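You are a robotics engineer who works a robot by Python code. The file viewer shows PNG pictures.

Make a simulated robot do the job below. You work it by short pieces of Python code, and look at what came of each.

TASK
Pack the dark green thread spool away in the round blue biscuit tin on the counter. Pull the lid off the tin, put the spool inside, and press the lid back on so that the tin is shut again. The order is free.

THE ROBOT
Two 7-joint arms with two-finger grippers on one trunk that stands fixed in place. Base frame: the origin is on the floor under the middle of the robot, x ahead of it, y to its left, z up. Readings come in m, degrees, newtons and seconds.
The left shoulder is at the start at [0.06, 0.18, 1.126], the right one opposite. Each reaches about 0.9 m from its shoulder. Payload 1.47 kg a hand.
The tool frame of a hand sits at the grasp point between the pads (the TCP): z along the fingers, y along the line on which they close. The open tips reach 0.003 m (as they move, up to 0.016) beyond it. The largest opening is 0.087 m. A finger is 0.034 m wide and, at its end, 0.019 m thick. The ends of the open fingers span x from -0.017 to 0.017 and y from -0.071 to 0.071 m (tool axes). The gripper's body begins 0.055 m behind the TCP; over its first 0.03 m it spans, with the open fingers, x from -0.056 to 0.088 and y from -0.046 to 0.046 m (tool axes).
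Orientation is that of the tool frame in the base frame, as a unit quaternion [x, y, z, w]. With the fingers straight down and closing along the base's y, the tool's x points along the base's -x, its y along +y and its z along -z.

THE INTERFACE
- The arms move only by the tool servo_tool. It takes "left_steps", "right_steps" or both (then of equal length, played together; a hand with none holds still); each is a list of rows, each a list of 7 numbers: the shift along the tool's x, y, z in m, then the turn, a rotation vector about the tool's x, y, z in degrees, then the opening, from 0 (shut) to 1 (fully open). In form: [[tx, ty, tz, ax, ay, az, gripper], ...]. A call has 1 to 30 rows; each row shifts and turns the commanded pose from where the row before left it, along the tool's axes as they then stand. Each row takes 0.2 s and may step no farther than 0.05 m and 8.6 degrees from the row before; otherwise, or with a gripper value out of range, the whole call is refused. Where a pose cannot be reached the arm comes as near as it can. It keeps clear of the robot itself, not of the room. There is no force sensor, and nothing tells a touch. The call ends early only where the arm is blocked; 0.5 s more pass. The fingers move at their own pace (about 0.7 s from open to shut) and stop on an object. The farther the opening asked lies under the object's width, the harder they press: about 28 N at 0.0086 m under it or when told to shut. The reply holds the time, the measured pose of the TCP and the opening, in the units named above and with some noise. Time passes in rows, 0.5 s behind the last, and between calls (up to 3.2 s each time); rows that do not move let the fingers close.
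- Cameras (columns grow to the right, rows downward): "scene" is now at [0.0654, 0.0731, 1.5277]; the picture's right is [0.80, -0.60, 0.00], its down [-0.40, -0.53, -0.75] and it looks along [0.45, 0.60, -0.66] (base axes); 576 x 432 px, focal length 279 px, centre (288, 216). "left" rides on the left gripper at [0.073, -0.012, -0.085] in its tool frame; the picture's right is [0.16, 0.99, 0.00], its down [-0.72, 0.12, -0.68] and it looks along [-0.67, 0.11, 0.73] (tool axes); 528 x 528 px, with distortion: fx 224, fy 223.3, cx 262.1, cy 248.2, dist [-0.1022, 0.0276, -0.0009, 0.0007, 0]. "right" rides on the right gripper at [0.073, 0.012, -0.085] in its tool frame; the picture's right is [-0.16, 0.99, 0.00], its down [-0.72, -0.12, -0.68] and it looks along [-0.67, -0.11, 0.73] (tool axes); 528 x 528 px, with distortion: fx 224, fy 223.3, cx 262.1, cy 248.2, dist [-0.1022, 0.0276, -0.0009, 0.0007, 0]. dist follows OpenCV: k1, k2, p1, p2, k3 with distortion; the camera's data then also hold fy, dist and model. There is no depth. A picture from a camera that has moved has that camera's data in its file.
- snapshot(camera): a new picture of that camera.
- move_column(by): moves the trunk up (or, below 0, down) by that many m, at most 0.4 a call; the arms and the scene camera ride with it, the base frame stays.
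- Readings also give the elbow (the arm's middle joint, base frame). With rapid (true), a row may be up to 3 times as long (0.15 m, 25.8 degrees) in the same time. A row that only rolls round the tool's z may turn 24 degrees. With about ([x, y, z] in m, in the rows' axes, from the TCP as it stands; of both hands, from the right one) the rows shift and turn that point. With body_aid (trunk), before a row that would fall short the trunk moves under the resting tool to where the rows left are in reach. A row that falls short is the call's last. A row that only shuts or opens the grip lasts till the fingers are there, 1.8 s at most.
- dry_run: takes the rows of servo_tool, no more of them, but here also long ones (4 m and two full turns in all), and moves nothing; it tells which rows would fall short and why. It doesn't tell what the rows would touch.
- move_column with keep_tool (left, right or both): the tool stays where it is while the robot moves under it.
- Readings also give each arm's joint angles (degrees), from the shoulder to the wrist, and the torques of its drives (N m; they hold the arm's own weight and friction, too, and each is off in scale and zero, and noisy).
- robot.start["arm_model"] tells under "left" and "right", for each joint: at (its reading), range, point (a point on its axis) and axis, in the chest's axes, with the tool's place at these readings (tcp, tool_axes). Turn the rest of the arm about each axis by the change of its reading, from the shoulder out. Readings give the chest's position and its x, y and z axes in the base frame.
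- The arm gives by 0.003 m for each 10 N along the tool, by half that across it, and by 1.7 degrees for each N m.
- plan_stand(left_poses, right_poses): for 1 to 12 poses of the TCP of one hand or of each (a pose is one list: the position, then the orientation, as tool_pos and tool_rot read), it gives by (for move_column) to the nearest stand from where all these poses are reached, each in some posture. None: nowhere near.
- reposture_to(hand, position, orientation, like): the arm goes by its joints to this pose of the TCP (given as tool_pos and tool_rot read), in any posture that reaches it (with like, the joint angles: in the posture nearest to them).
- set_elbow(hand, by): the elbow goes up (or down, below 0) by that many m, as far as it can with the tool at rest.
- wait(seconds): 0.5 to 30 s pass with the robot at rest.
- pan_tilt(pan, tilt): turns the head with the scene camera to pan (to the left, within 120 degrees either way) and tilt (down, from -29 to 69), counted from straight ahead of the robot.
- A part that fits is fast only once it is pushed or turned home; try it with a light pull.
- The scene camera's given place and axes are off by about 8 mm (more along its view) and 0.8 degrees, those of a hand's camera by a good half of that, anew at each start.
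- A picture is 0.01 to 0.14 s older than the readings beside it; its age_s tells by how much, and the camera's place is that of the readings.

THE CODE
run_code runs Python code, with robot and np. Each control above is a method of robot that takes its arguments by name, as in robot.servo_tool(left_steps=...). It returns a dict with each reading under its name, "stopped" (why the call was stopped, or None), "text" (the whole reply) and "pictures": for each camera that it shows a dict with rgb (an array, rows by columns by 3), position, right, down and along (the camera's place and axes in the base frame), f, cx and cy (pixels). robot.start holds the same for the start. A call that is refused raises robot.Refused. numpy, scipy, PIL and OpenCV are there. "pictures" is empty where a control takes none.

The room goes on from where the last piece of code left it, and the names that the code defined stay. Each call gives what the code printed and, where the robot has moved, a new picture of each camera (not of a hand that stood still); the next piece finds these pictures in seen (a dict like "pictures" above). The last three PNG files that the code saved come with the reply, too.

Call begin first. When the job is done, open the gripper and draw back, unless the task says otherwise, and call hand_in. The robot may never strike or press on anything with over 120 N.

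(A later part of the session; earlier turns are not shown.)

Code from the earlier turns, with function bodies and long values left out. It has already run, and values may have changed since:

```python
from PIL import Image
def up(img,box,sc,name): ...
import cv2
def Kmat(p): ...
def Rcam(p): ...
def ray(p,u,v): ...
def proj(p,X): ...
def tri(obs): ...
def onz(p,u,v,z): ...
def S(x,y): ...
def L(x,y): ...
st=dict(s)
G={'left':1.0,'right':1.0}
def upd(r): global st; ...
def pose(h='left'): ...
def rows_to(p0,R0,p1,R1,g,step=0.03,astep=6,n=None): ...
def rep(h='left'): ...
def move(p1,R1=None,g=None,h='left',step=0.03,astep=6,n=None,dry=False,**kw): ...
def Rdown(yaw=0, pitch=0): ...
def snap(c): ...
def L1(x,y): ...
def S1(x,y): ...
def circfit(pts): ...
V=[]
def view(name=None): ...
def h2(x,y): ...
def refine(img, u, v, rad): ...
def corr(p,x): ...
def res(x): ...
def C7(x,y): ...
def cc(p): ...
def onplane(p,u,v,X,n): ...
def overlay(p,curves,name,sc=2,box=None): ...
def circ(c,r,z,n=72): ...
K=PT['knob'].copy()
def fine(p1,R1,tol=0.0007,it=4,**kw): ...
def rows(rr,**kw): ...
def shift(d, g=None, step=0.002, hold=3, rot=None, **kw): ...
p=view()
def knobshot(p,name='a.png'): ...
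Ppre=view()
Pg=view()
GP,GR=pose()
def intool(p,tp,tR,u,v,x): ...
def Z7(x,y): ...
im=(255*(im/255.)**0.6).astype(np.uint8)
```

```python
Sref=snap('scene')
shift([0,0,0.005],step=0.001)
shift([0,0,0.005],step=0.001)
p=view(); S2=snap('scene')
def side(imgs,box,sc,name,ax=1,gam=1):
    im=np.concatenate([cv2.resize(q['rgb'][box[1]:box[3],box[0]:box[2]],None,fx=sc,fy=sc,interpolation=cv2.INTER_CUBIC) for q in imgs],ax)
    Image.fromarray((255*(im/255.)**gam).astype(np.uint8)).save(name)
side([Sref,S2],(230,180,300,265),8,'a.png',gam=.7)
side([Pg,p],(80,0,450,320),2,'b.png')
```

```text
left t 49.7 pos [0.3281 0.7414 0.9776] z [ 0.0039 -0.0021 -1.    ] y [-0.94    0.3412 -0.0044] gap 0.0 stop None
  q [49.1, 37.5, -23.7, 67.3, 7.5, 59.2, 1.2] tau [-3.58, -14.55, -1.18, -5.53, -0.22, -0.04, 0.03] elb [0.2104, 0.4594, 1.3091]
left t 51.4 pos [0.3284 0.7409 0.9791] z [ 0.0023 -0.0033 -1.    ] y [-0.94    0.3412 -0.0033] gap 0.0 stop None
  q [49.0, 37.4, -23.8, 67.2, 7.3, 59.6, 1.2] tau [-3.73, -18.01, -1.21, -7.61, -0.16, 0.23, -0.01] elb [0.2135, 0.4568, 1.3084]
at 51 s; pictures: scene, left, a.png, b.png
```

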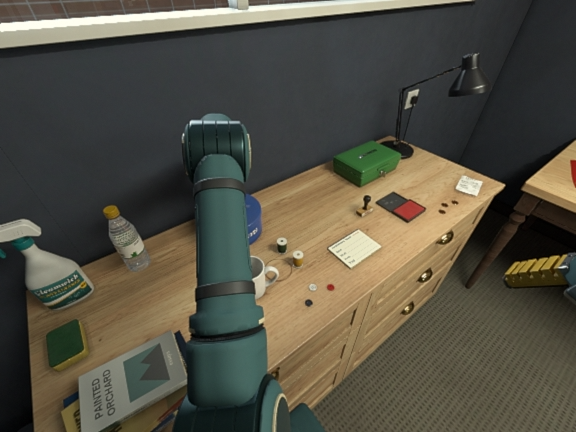

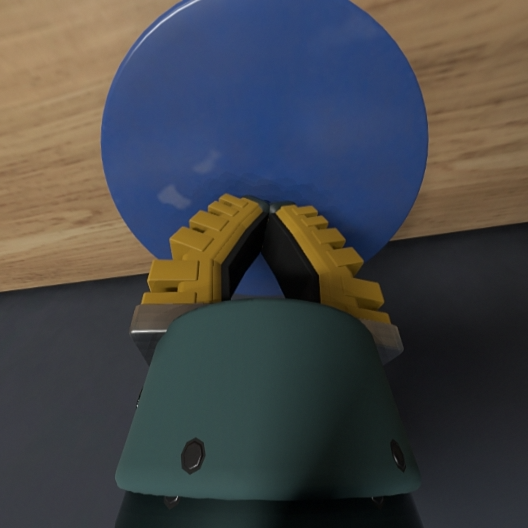

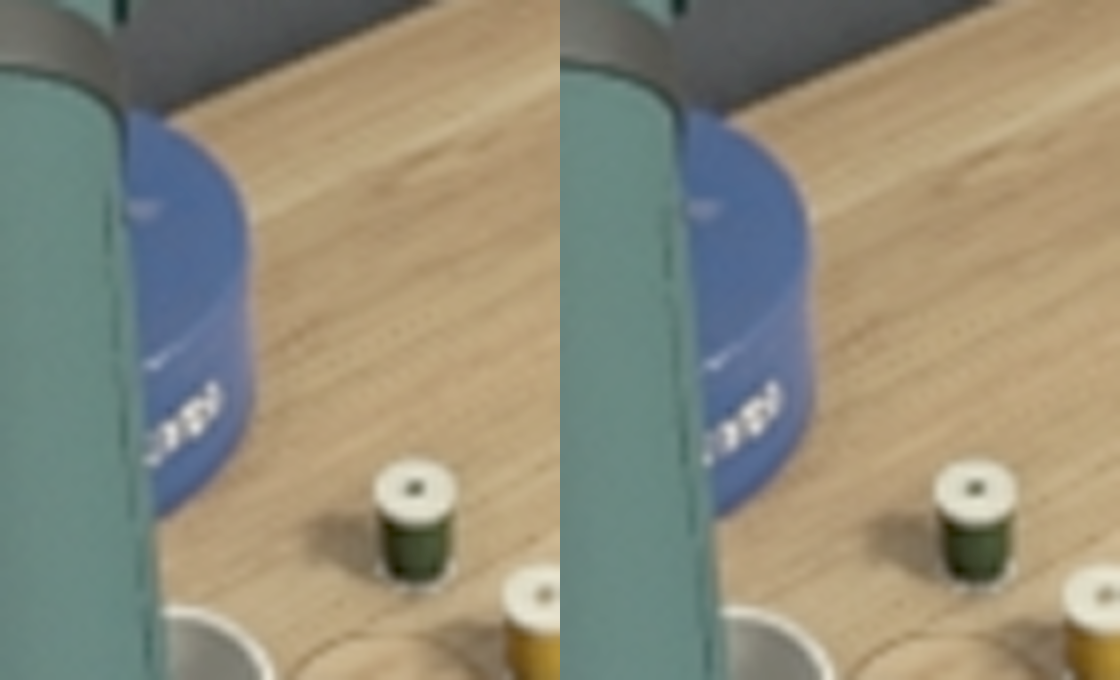

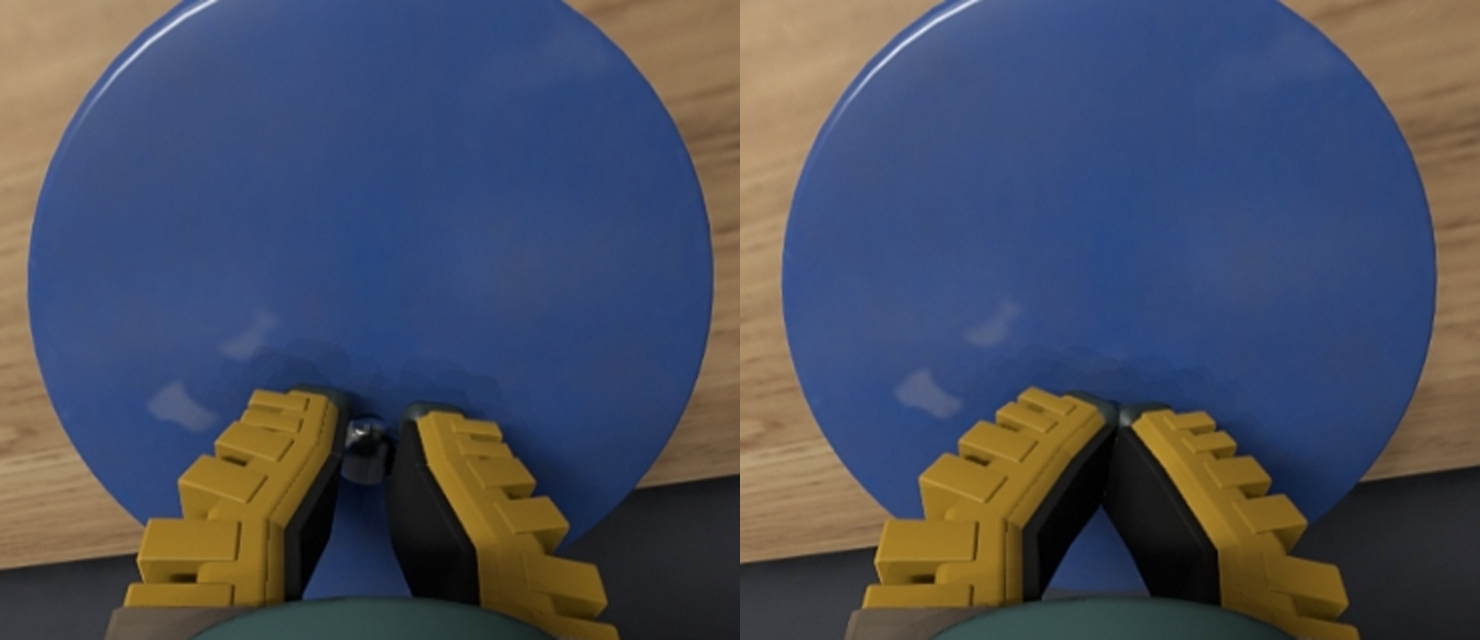

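```python
shift([0,0,0.004],step=0.002,hold=1)
rows([[0,0,0,0,0,0,0.36]]*5)
tp,_=pose()
shift([0.3292-tp[0],0.7405-tp[1],0.968-tp[2]],step=0.0015)
ims=[]
for i in range(4):
    shift([0,0,-0.002],step=0.001); ims.append(view())
    if st['left_joint torques'][3]>-6.9: break
side(ims[-2:],(180,170,360,300),5,'a.png',ax=0,gam=.7)
```

```text
left t 52.1 pos [0.3287 0.7417 0.9812] z [ 0.0023 -0.0033 -1.    ] y [-0.94    0.3412 -0.0033] gap 0.0 stop None
  q [48.8, 37.1, -23.9, 67.1, 7.2, 59.9, 1.3] tau [-3.99, -18.49, -1.47, -7.69, -0.21, 0.32, 0.02] elb [0.2142, 0.4585, 1.3128]
left t 54.3 pos [0.3287 0.7418 0.9815] z [ 0.0023 -0.0033 -1.    ] y [-0.94    0.3412 -0.0033] gap 0.0324 stop None
  q [48.8, 37.1, -23.9, 67.1, 7.2, 60.0, 1.3] tau [-3.75, -18.05, -1.25, -7.52, -0.15, 0.24, 0.0] elb [0.2142, 0.4585, 1.3128]
left t 57.0 pos [0.3285 0.7401 0.9686] z [ 0.0023 -0.0033 -1.    ] y [-0.94    0.3412 -0.0033] gap 0.0324 stop None
  q [49.1, 38.1, -23.7, 67.6, 7.5, 58.5, 1.2] tau [-3.8, -18.4, -1.52, -7.62, -0.19, 0.22, 0.01] elb [0.2132, 0.4577, 1.305]
left t 58.1 pos [0.3295 0.7404 0.9658] z [ 0.0023 -0.0033 -1.    ] y [-0.94    0.3412 -0.0033] gap 0.0324 stop None
  q [49.1, 38.3, -23.6, 67.7, 7.6, 58.2, 1.3] tau [-3.82, -18.19, -1.36, -7.49, -0.17, 0.23, -0.01] elb [0.2148, 0.4626, 1.305]
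left t 59.2 pos [0.3292 0.7404 0.9641] z [ 0.0023 -0.0033 -1.    ] y [-0.94    0.3412 -0.0033] gap 0.0328 stop None
  q [49.1, 38.4, -23.6, 67.8, 7.6, 58.0, 1.3] tau [-3.88, -17.57, -1.34, -7.12, -0.14, 0.3, 0.0] elb [0.2148, 0.4626, 1.305]
left t 60.3 pos [0.3291 0.7404 0.964 ] z [ 0.0028 -0.0005 -1.    ] y [-0.94    0.3412 -0.0028] gap 0.0328 stop None
  q [49.1, 38.4, -23.6, 67.8, 7.6, 57.9, 1.2] tau [-3.54, -16.25, -1.13, -6.4, -0.14, 0.26, -0.02] elb [0.2116, 0.4595, 1.3031]
at 60 s; pictures: scene, left, a.png
```

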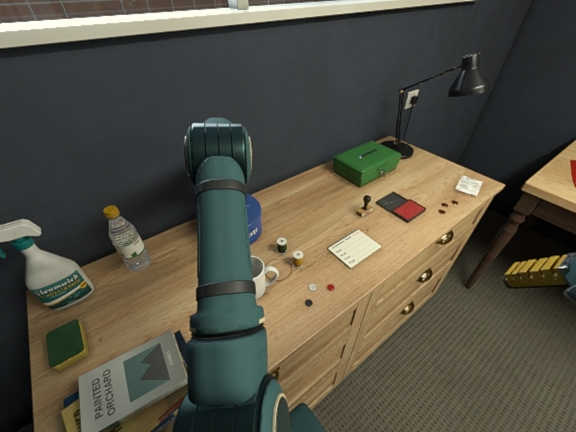

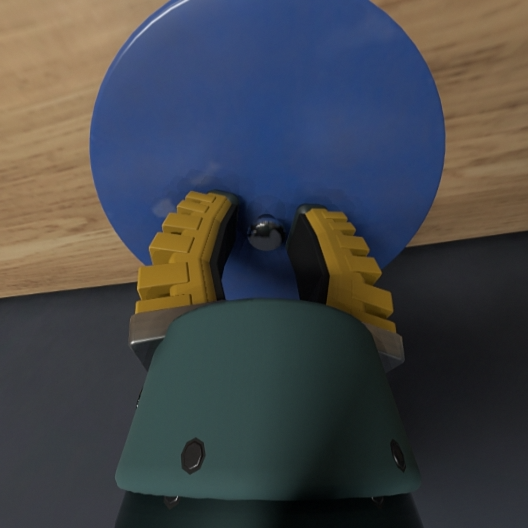

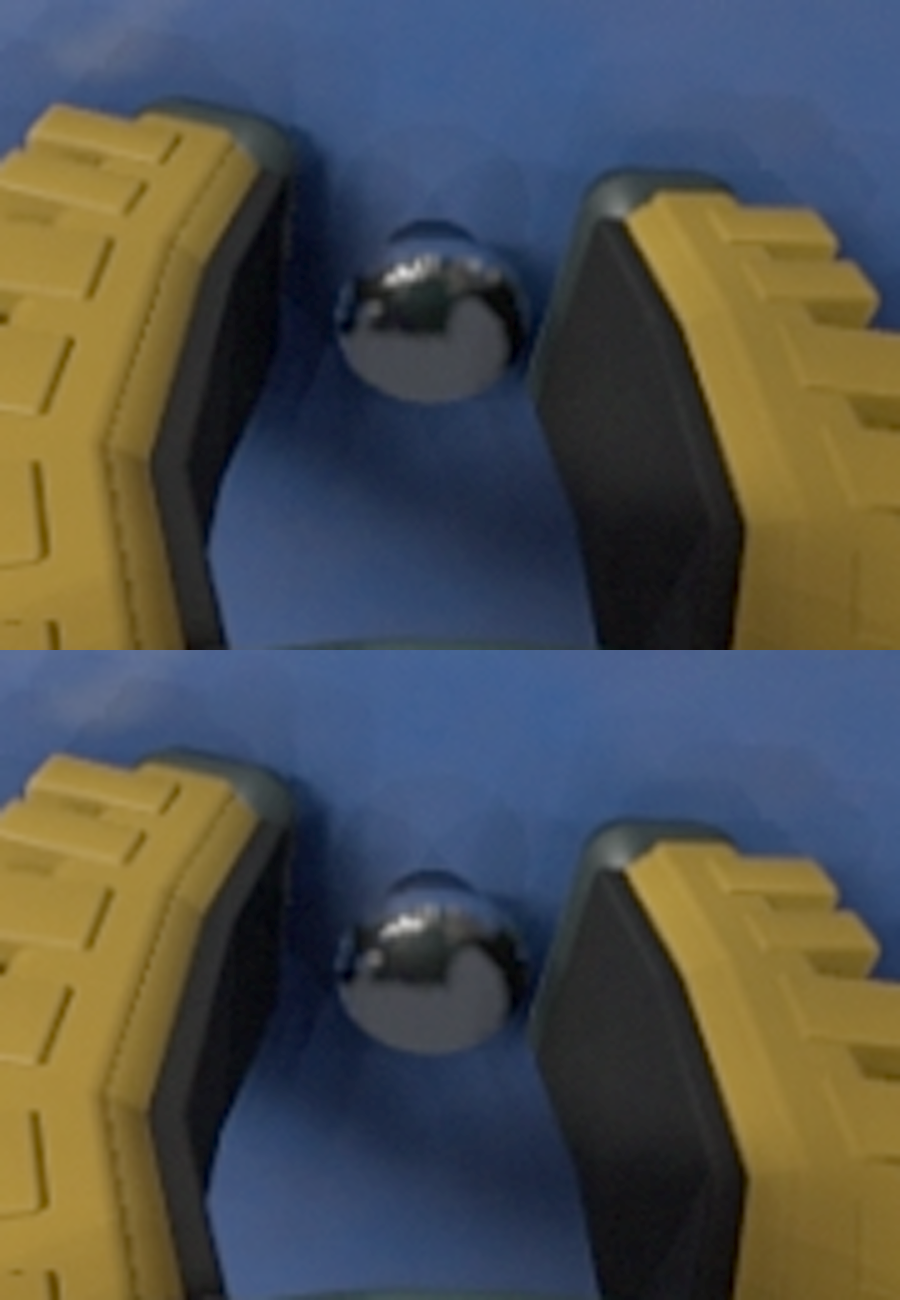

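```python
tp,tR=pose()
print('knob in tool',tR.inv().apply(onz(cc(V[-1][0]),266.0,234.3,0.9635)-tp), onz(cc(V[-1][0]),266.0,234.3,0.9635))
shift([0,0,0.002],step=0.001)
ims=[]
for g in [0.28,0.22,0.17,0.12]:
    rows([[0,0,0,0,0,0,g]]*4); ims.append(view())
side(ims[:2],(180,170,360,300),5,'a.png',ax=0,gam=.7)
side(ims[2:],(180,170,360,300),5,'b.png',ax=0,gam=.7)
```

```text
knob in tool [-0.0002  0.0015  0.0005] [0.3278 0.7411 0.9635]
left t 61.4 pos [0.3291 0.7404 0.9642] z [ 0.0023 -0.0033 -1.    ] y [-0.94    0.3412 -0.0033] gap 0.0325 stop None
  q [49.1, 38.4, -23.6, 67.8, 7.6, 58.0, 1.2] tau [-3.73, -17.82, -1.3, -7.31, -0.15, 0.26, -0.02] elb [0.2136, 0.4593, 1.3071]
left t 62.8 pos [0.3291 0.7403 0.9642] z [ 0.0023 -0.0033 -1.    ] y [-0.94    0.3412 -0.0033] gap 0.0264 stop None
  q [49.1, 38.4, -23.6, 67.8, 7.6, 58.0, 1.2] tau [-3.76, -18.16, -1.38, -7.4, -0.16, 0.24, -0.01] elb [0.2136, 0.4593, 1.3071]
left t 64.2 pos [0.3291 0.7403 0.9642] z [ 0.0023 -0.0033 -1.    ] y [-0.94    0.3412 -0.0033] gap 0.0212 stop None
  q [49.1, 38.4, -23.6, 67.8, 7.6, 58.0, 1.2] tau [-3.81, -18.18, -1.42, -7.47, -0.16, 0.23, -0.01] elb [0.2136, 0.4593, 1.3071]
left t 65.6 pos [0.3289 0.7405 0.964 ] z [ 0.0023 -0.0033 -1.    ] y [-0.94    0.3412 -0.0033] gap 0.0172 stop None
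  q [49.2, 38.4, -23.6, 67.8, 7.6, 58.0, 1.2] tau [-3.72, -18.18, -1.22, -7.44, -0.16, 0.26, 0.0] elb [0.2181, 0.4587, 1.303]
left t 67.0 pos [0.329  0.7405 0.9638] z [ 0.0023 -0.0033 -1.    ] y [-0.94    0.3412 -0.0033] gap 0.0144 stop None
  q [49.1, 38.4, -23.6, 67.8, 7.6, 58.0, 1.2] tau [-3.79, -18.02, -1.47, -7.6, -0.2, 0.26, -0.02] elb [0.2181, 0.4587, 1.303]
at 67 s; pictures: scene, left, a.png, b.png
```

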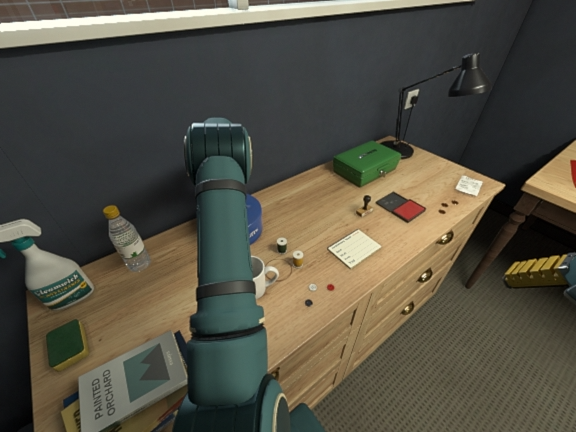

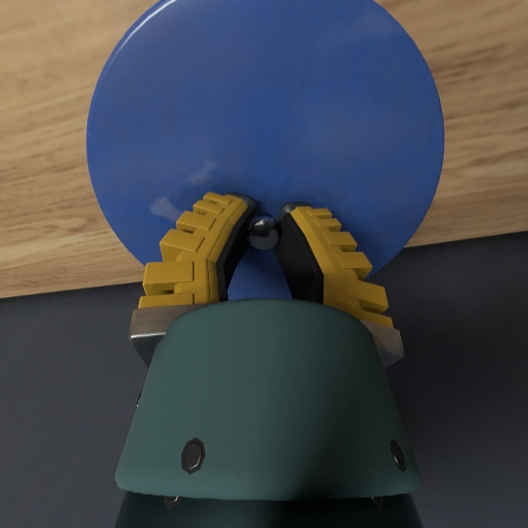

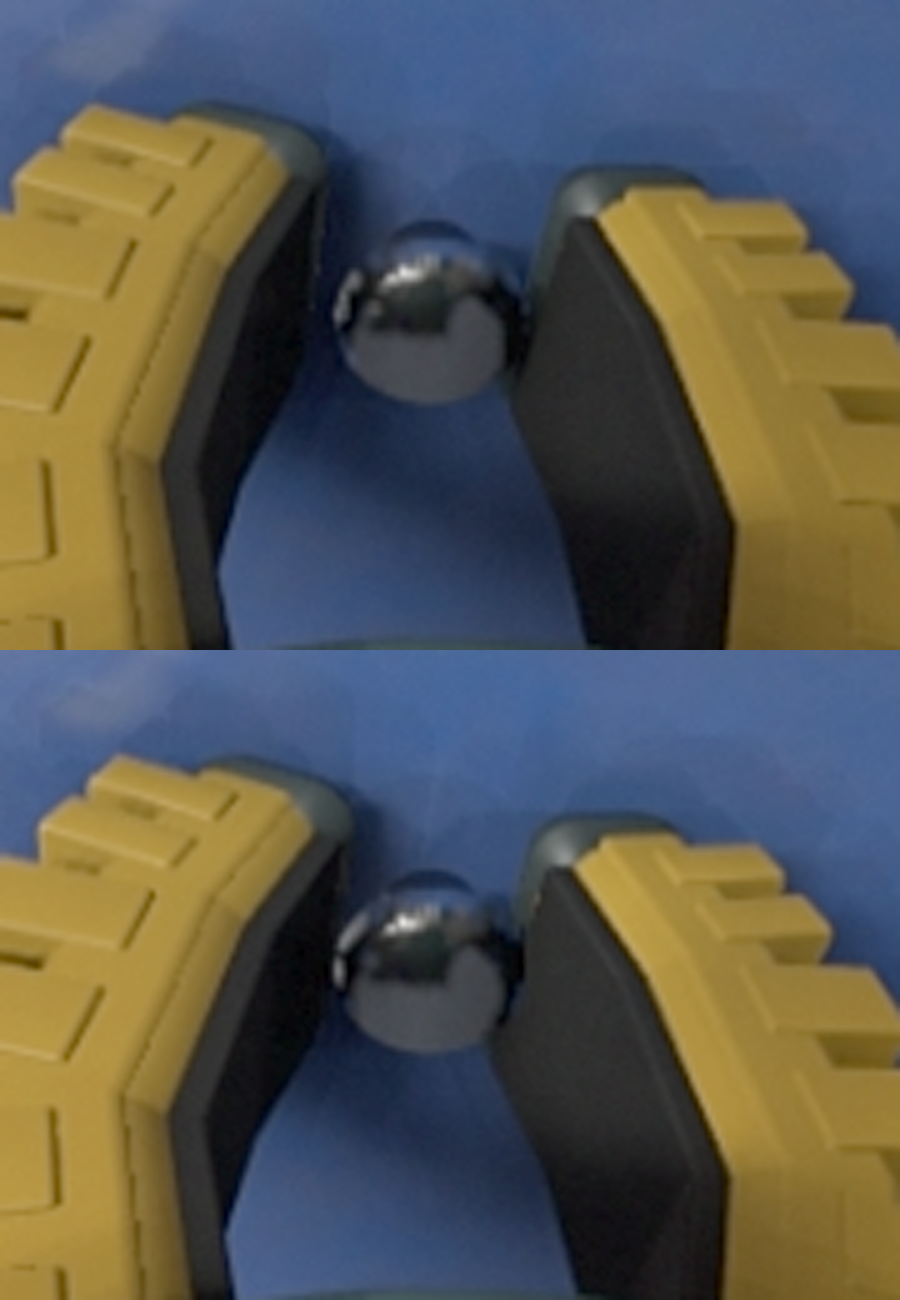

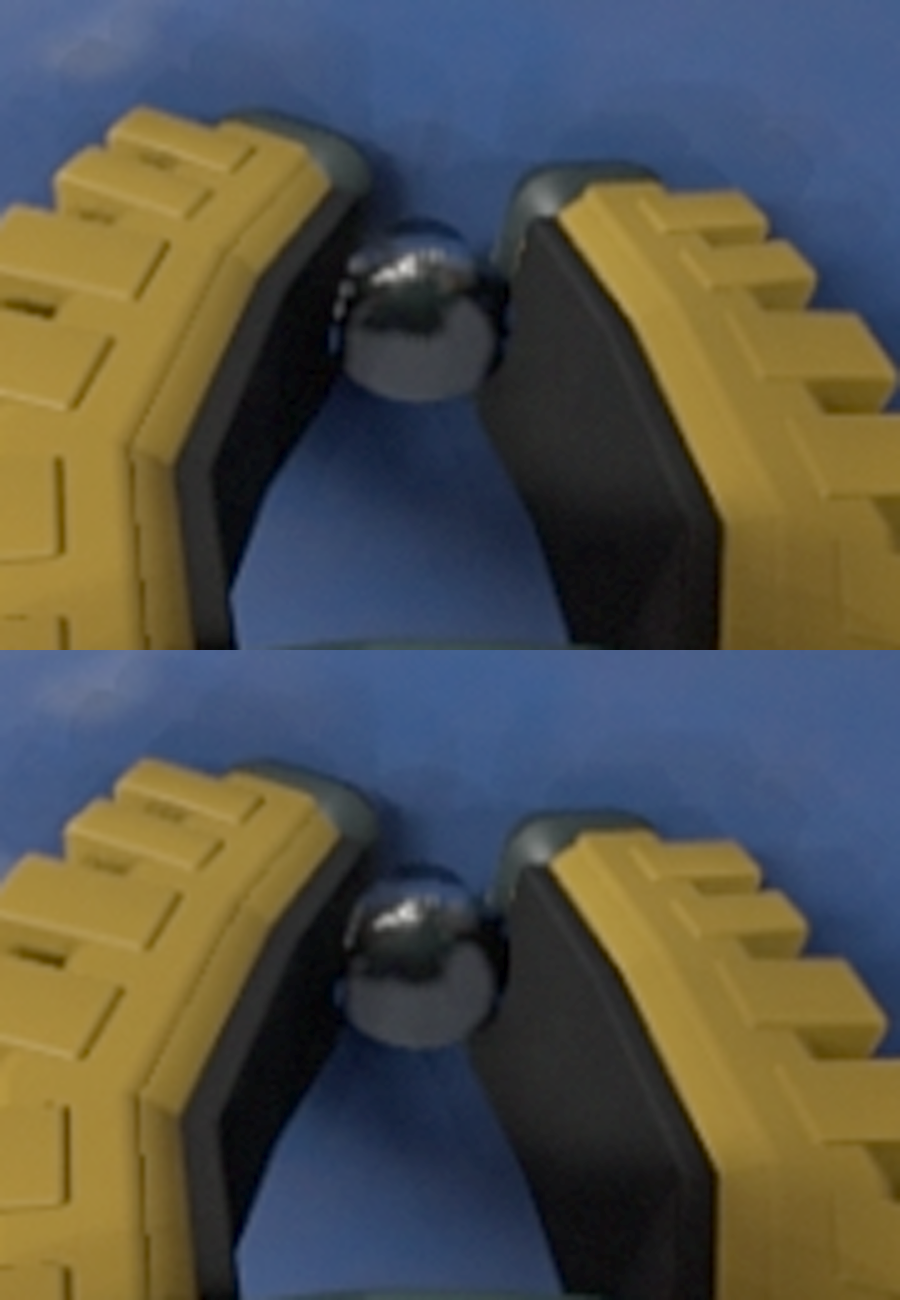

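```python
rows([[0,0,0,0,0,0,0.09]]*4); Pg=view(); GP,GR=pose()
Sref=snap('scene'); ims=[]
for i in range(3):
    shift([0,0,0.004],step=0.001); ims.append(view())
p=ims[-1]; S2=snap('scene')
side([Sref,S2],(230,180,300,265),8,'a.png',gam=.7)
side([Pg,p],(80,0,450,320),2,'b.png')
side([Pg,p],(180,170,360,300),5,'c.png',ax=0,gam=.7)
```

```text
left t 68.0 pos [0.329  0.7405 0.9638] z [ 0.0023 -0.0033 -1.    ] y [-0.94    0.3412 -0.0033] gap 0.0144 stop None
  q [49.1, 38.4, -23.6, 67.8, 7.6, 58.0, 1.3] tau [-3.77, -18.11, -1.37, -7.49, -0.19, 0.25, -0.01] elb [0.2181, 0.4587, 1.303]
left t 69.5 pos [0.3299 0.741  0.9678] z [ 0.0007 -0.0044 -1.    ] y [-0.94    0.3412 -0.0021] gap 0.0141 stop None
  q [49.1, 38.3, -23.7, 67.4, 7.5, 58.6, 1.3] tau [-3.99, -18.79, -1.21, -8.33, -0.15, -0.01, -0.03] elb [0.2126, 0.4578, 1.306]
left t 71.0 pos [0.3296 0.74   0.9722] z [ 0.0023 -0.0033 -1.    ] y [-0.94    0.3412 -0.0033] gap 0.0141 stop None
  q [48.9, 37.7, -23.7, 67.7, 7.4, 58.7, 1.3] tau [-3.8, -18.55, -1.26, -7.84, -0.17, 0.21, -0.02] elb [0.213, 0.4581, 1.309]
left t 72.5 pos [0.3289 0.7405 0.9764] z [ 0.0023 -0.0033 -1.    ] y [-0.94    0.3412 -0.0033] gap 0.0141 stop None
  q [48.8, 37.5, -23.8, 67.5, 7.3, 59.2, 1.4] tau [-3.81, -18.43, -1.36, -7.8, -0.17, 0.23, 0.0] elb [0.2121, 0.4562, 1.3087]
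at 73 s; pictures: scene, left, a.png, b.png, c.png
```

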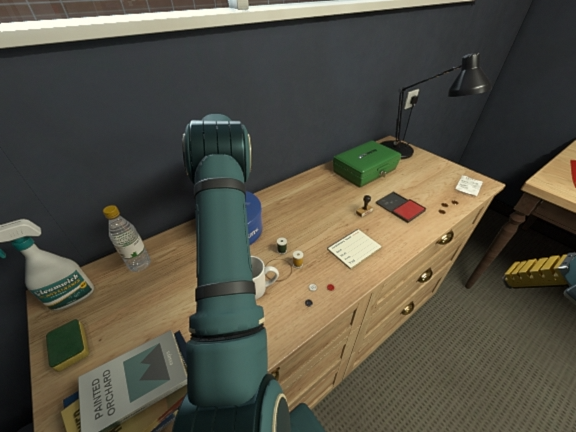

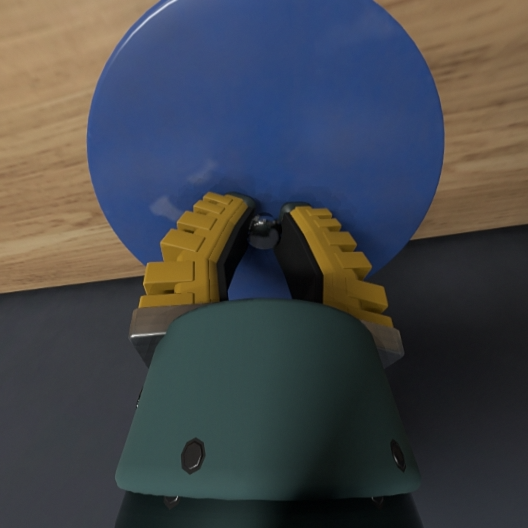

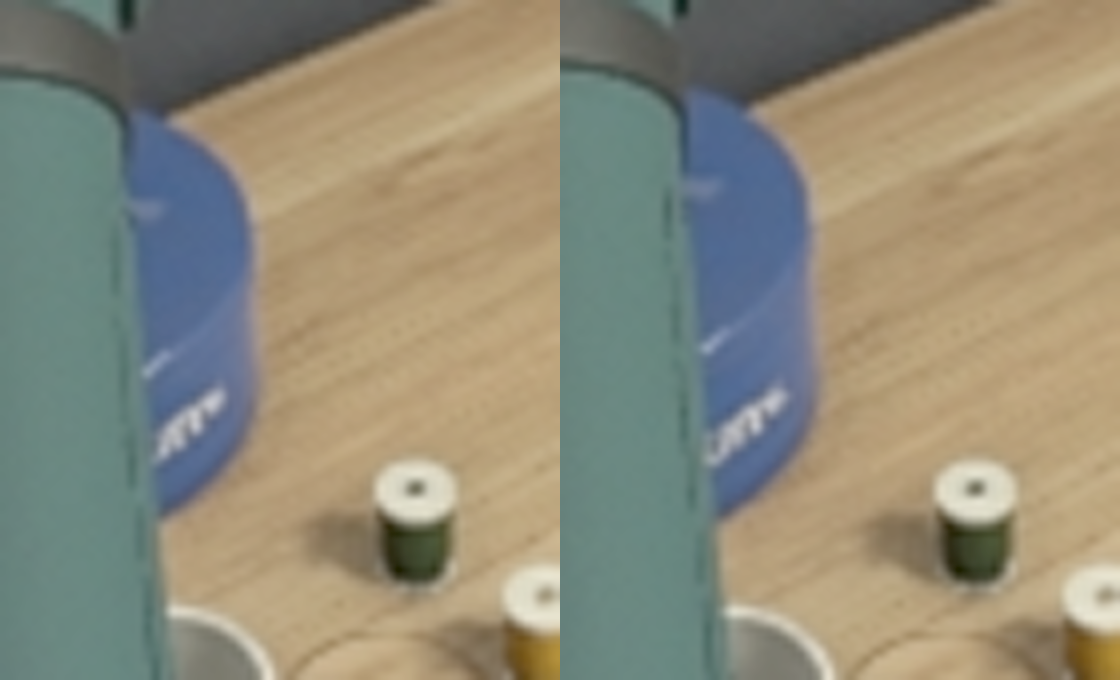

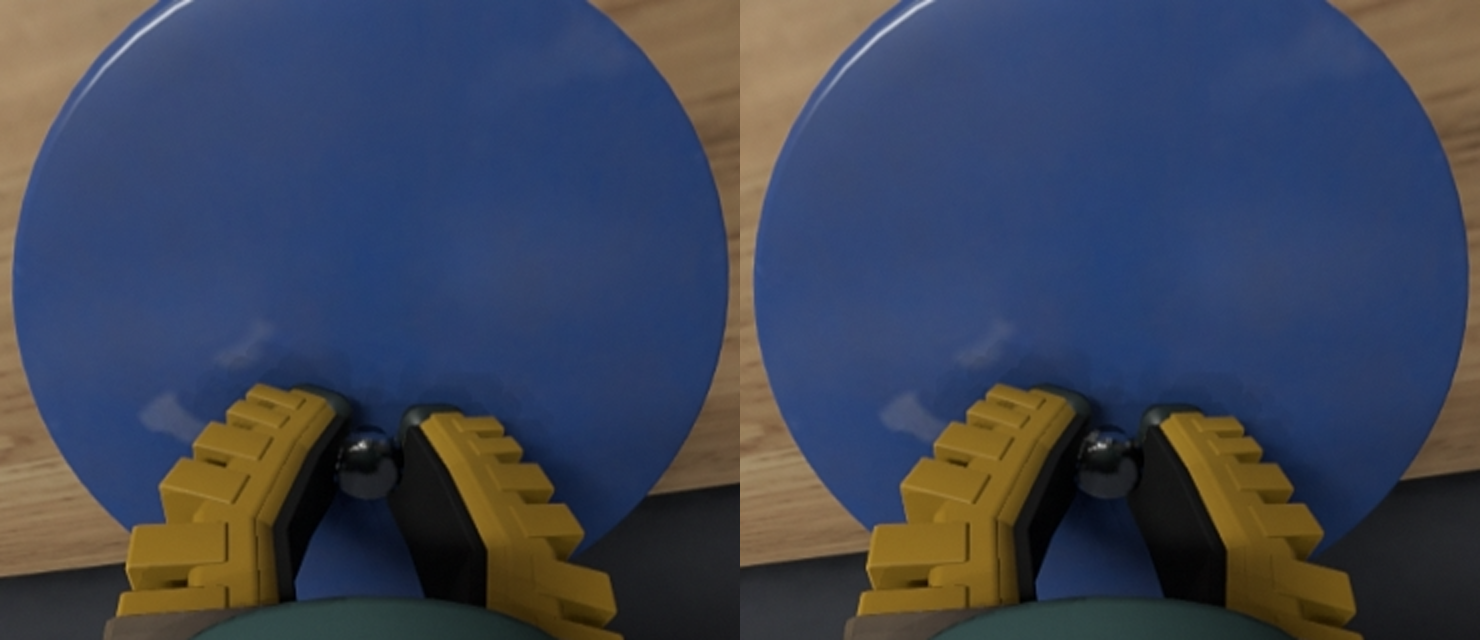

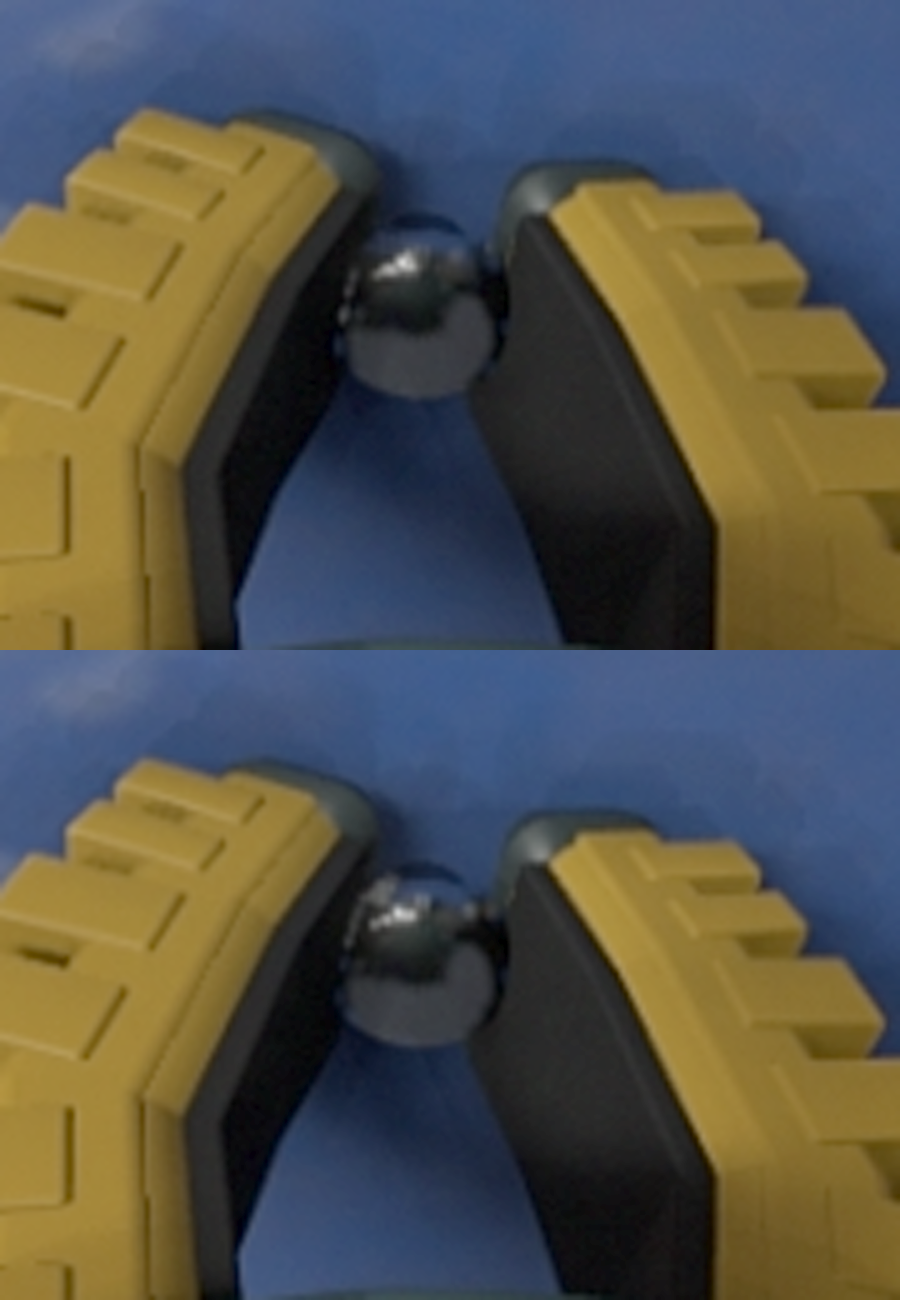

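```python
shift([0,0,0.012],step=0.0015)
shift([0,0,0.03],step=0.003)
p=view(); S2=snap('scene')
side([Sref,S2],(230,170,300,265),8,'a.png',gam=.7)
side([Pg,p],(80,0,450,320),2,'b.png')
```

```text
left t 74.8 pos [0.3309 0.7415 0.9882] z [ 0.0023 -0.0033 -1.    ] y [-0.94    0.3412 -0.0033] gap 0.0141 stop None
  q [48.5, 36.6, -24.0, 67.0, 7.0, 60.6, 1.6] tau [-3.72, -18.37, -1.21, -7.93, -0.17, 0.23, -0.02] elb [0.2114, 0.455, 1.3147]
left t 77.5 pos [0.3299 0.7404 1.0172] z [ 0.0023 -0.0033 -1.    ] y [-0.94    0.3412 -0.0033] gap 0.0141 stop None
  q [47.8, 34.5, -24.4, 65.9, 6.3, 63.8, 2.0] tau [-3.88, -18.36, -1.23, -8.13, -0.16, 0.19, 0.0] elb [0.2051, 0.4498, 1.3267]
at 78 s; pictures: scene, left, a.png, b.png
```

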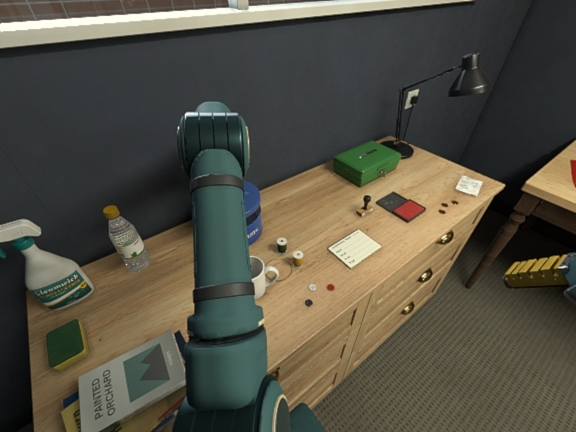

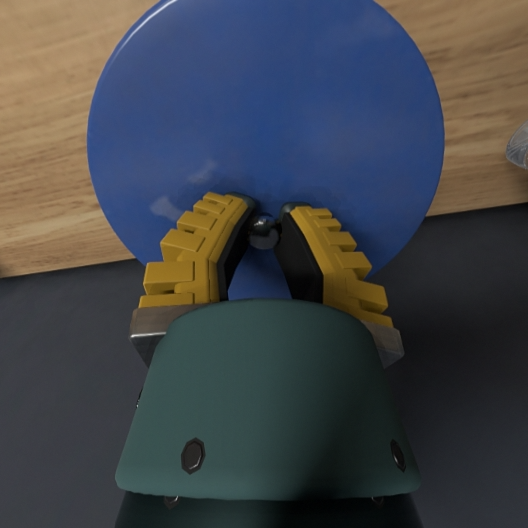

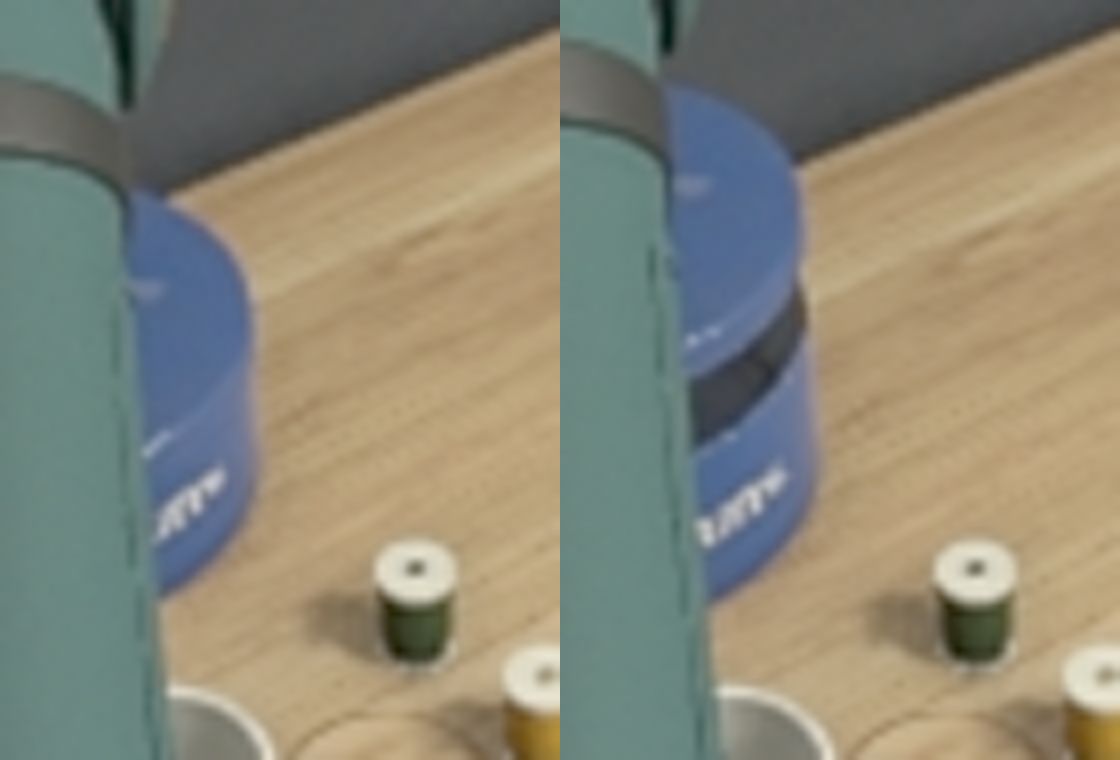

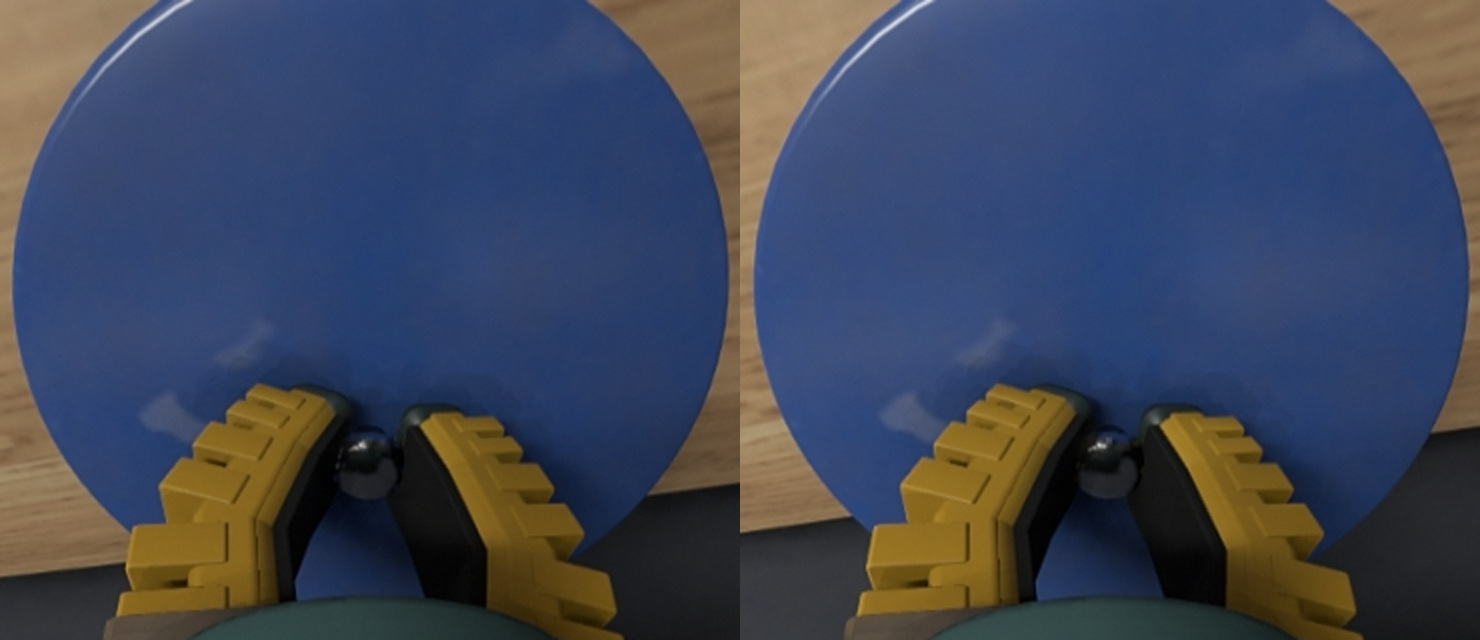

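```python
tp,_=pose()
shift([0.10-tp[0],0.625-tp[1],0.005],step=0.01)
tp,_=pose()
shift([0.10-tp[0],0.625-tp[1],0.915-tp[2]],step=0.006)
p=view()
```

```text
left t 83.4 pos [0.0987 0.6258 1.0245] z [ 0.0023 -0.0033 -1.    ] y [-0.94    0.3412 -0.0033] gap 0.0141 stop None
  q [55.7, 6.7, -30.8, 111.4, 2.9, 43.1, -17.6] tau [-1.81, -11.34, -0.65, -6.88, -0.21, 0.26, 0.01] elb [0.088, 0.3708, 1.4426]
left t 87.9 pos [0.1021 0.6225 0.9123] z [ 0.0023 -0.0033 -1.    ] y [-0.94    0.3412 -0.0033] gap 0.0141 stop None
  q [62.9, 20.5, -25.8, 113.6, 15.4, 28.7, -28.1] tau [-2.03, -14.34, -1.87, -5.18, -0.21, 0.29, -0.02] elb [0.1173, 0.4327, 1.384]
at 88 s; pictures: scene, left
```

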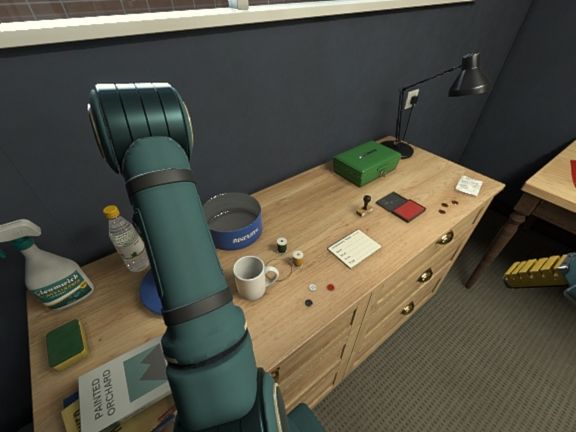

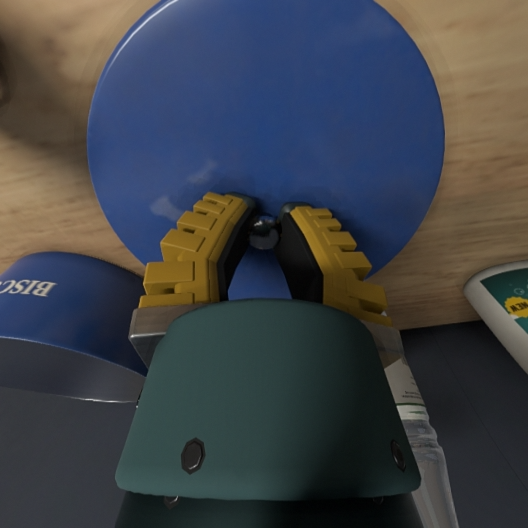

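```python
shift([0,0,0.898-pose()[0][2]],step=0.0015)
t0=np.array(st['left_joint torques'])
for i in range(7):
    z0=pose()[0][2]
    shift([0,0,-0.002],step=0.001)
    t=np.array(st['left_joint torques'])
    if t[1]-t0[1]>0.9 and t[3]-t0[3]>0.35: break
p=view()
side([Pg,p],(80,0,450,320),2,'b.png')
```

```text
left t 90.6 pos [0.1008 0.6252 0.8997] z [ 0.0023 -0.0033 -1.    ] y [-0.94    0.3412 -0.0033] gap 0.0141 stop None
  q [64.1, 22.3, -24.6, 113.3, 16.8, 27.3, -29.3] tau [-1.93, -14.52, -1.71, -4.93, -0.21, 0.27, 0.0] elb [0.1182, 0.4447, 1.374]
left t 91.7 pos [0.1007 0.6242 0.8959] z [ 0.0023 -0.0033 -1.    ] y [-0.94    0.3412 -0.0033] gap 0.0141 stop None
  q [64.3, 22.5, -24.5, 113.3, 17.0, 27.0, -29.4] tau [-1.83, -14.25, -1.77, -4.91, -0.19, 0.26, -0.02] elb [0.1218, 0.4413, 1.375]
left t 92.8 pos [0.1015 0.624  0.8951] z [ 0.0023 -0.0033 -1.    ] y [-0.94    0.3412 -0.0033] gap 0.0134 stop None
  q [64.5, 22.8, -24.3, 113.3, 17.2, 26.8, -29.6] tau [-1.93, -14.67, -1.77, -4.84, -0.18, 0.23, -0.01] elb [0.1184, 0.4431, 1.3714]
left t 93.9 pos [0.1014 0.624  0.8947] z [ 0.0023 -0.0033 -1.    ] y [-0.94    0.3412 -0.0033] gap 0.0139 stop None
  q [64.6, 23.0, -24.2, 113.2, 17.4, 26.7, -29.7] tau [-1.94, -14.06, -1.8, -4.68, -0.2, 0.24, -0.02] elb [0.1235, 0.4439, 1.3709]
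left t 95.0 pos [0.1014 0.624  0.8944] z [ 0.0023 -0.0033 -1.    ] y [-0.94    0.3412 -0.0033] gap 0.0147 stop None
  q [64.7, 23.1, -24.1, 113.2, 17.5, 26.6, -29.8] tau [-1.23, -12.63, -2.59, -4.55, -0.29, -0.12, -0.04] elb [0.1223, 0.4428, 1.3724]
at 95 s; pictures: scene, left, b.png
```

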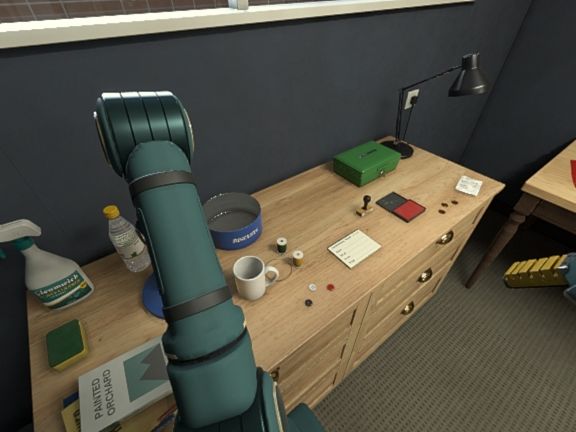

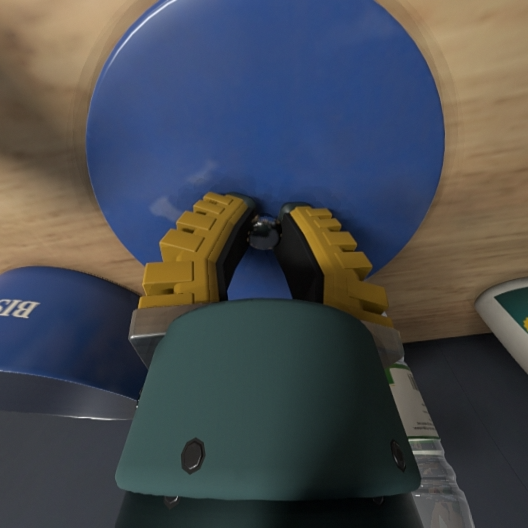

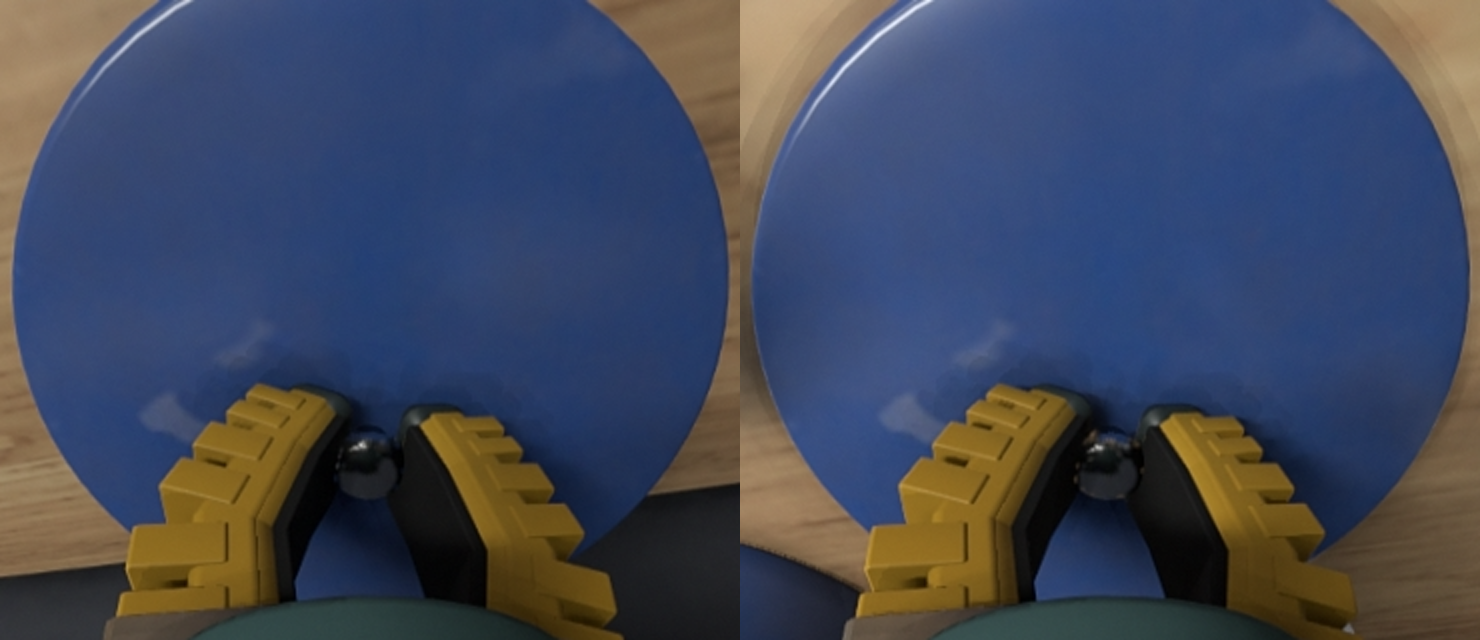

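```python
shift([0,0,0.003],step=0.001)
LP,LR=pose()
rows([[0,0,0,0,0,0,0.25]]*3+[[0,0,0,0,0,0,0.4]]*3)
Plid=view()
shift([0,0,0.03],step=0.005,hold=0)
shift([0,0,0.13],step=0.02,hold=1)
tp,_=pose()
shift([0.33-tp[0],0.70-tp[1],0.0],step=0.02,g=0.7)
Ptin=view('a.png')
```

```text
left t 96.3 pos [0.1014 0.624  0.8945] z [ 0.0023 -0.0033 -1.    ] y [-0.94    0.3412 -0.0033] gap 0.0141 stop None
  q [64.6, 23.0, -24.1, 113.2, 17.4, 26.6, -29.7] tau [-1.86, -13.82, -1.57, -4.51, -0.18, 0.27, -0.03] elb [0.1223, 0.4428, 1.3724]
left t 98.3 pos [0.1013 0.624  0.895 ] z [ 0.0023 -0.0033 -1.    ] y [-0.94    0.3412 -0.0033] gap 0.0369 stop None
  q [64.5, 23.0, -24.2, 113.3, 17.3, 26.6, -29.7] tau [-1.97, -13.7, -1.56, -4.61, -0.15, 0.28, -0.02] elb [0.1225, 0.4444, 1.3714]
left t 99.9 pos [0.1015 0.6245 0.9282] z [ 0.0028 -0.0005 -1.    ] y [-0.94    0.3412 -0.0028] gap 0.0369 stop None
  q [61.8, 18.8, -26.9, 113.6, 14.0, 30.3, -26.8] tau [-2.05, -13.22, -1.63, -4.85, -0.19, 0.28, -0.01] elb [0.1181, 0.4234, 1.391]
left t 101.9 pos [0.1014 0.6238 1.0543] z [ 0.0023 -0.0033 -1.    ] y [-0.94    0.3412 -0.0033] gap 0.0369 stop None
  q [53.3, 2.9, -31.4, 110.2, -0.5, 47.5, -14.2] tau [-1.33, -10.32, -0.43, -6.87, -0.12, 0.3, -0.03] elb [0.0724, 0.3535, 1.4493]
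left t 105.3 pos [0.332  0.6979 1.0548] z [ 0.0023 -0.0033 -1.    ] y [-0.94    0.3412 -0.0033] gap 0.0619 stop None
  q [42.5, 25.9, -24.5, 76.0, 1.8, 62.3, 6.3] tau [-3.49, -16.27, -0.57, -7.42, -0.14, 0.16, -0.02] elb [0.1893, 0.417, 1.3708]
at 105 s; pictures: scene, left, a.png
```

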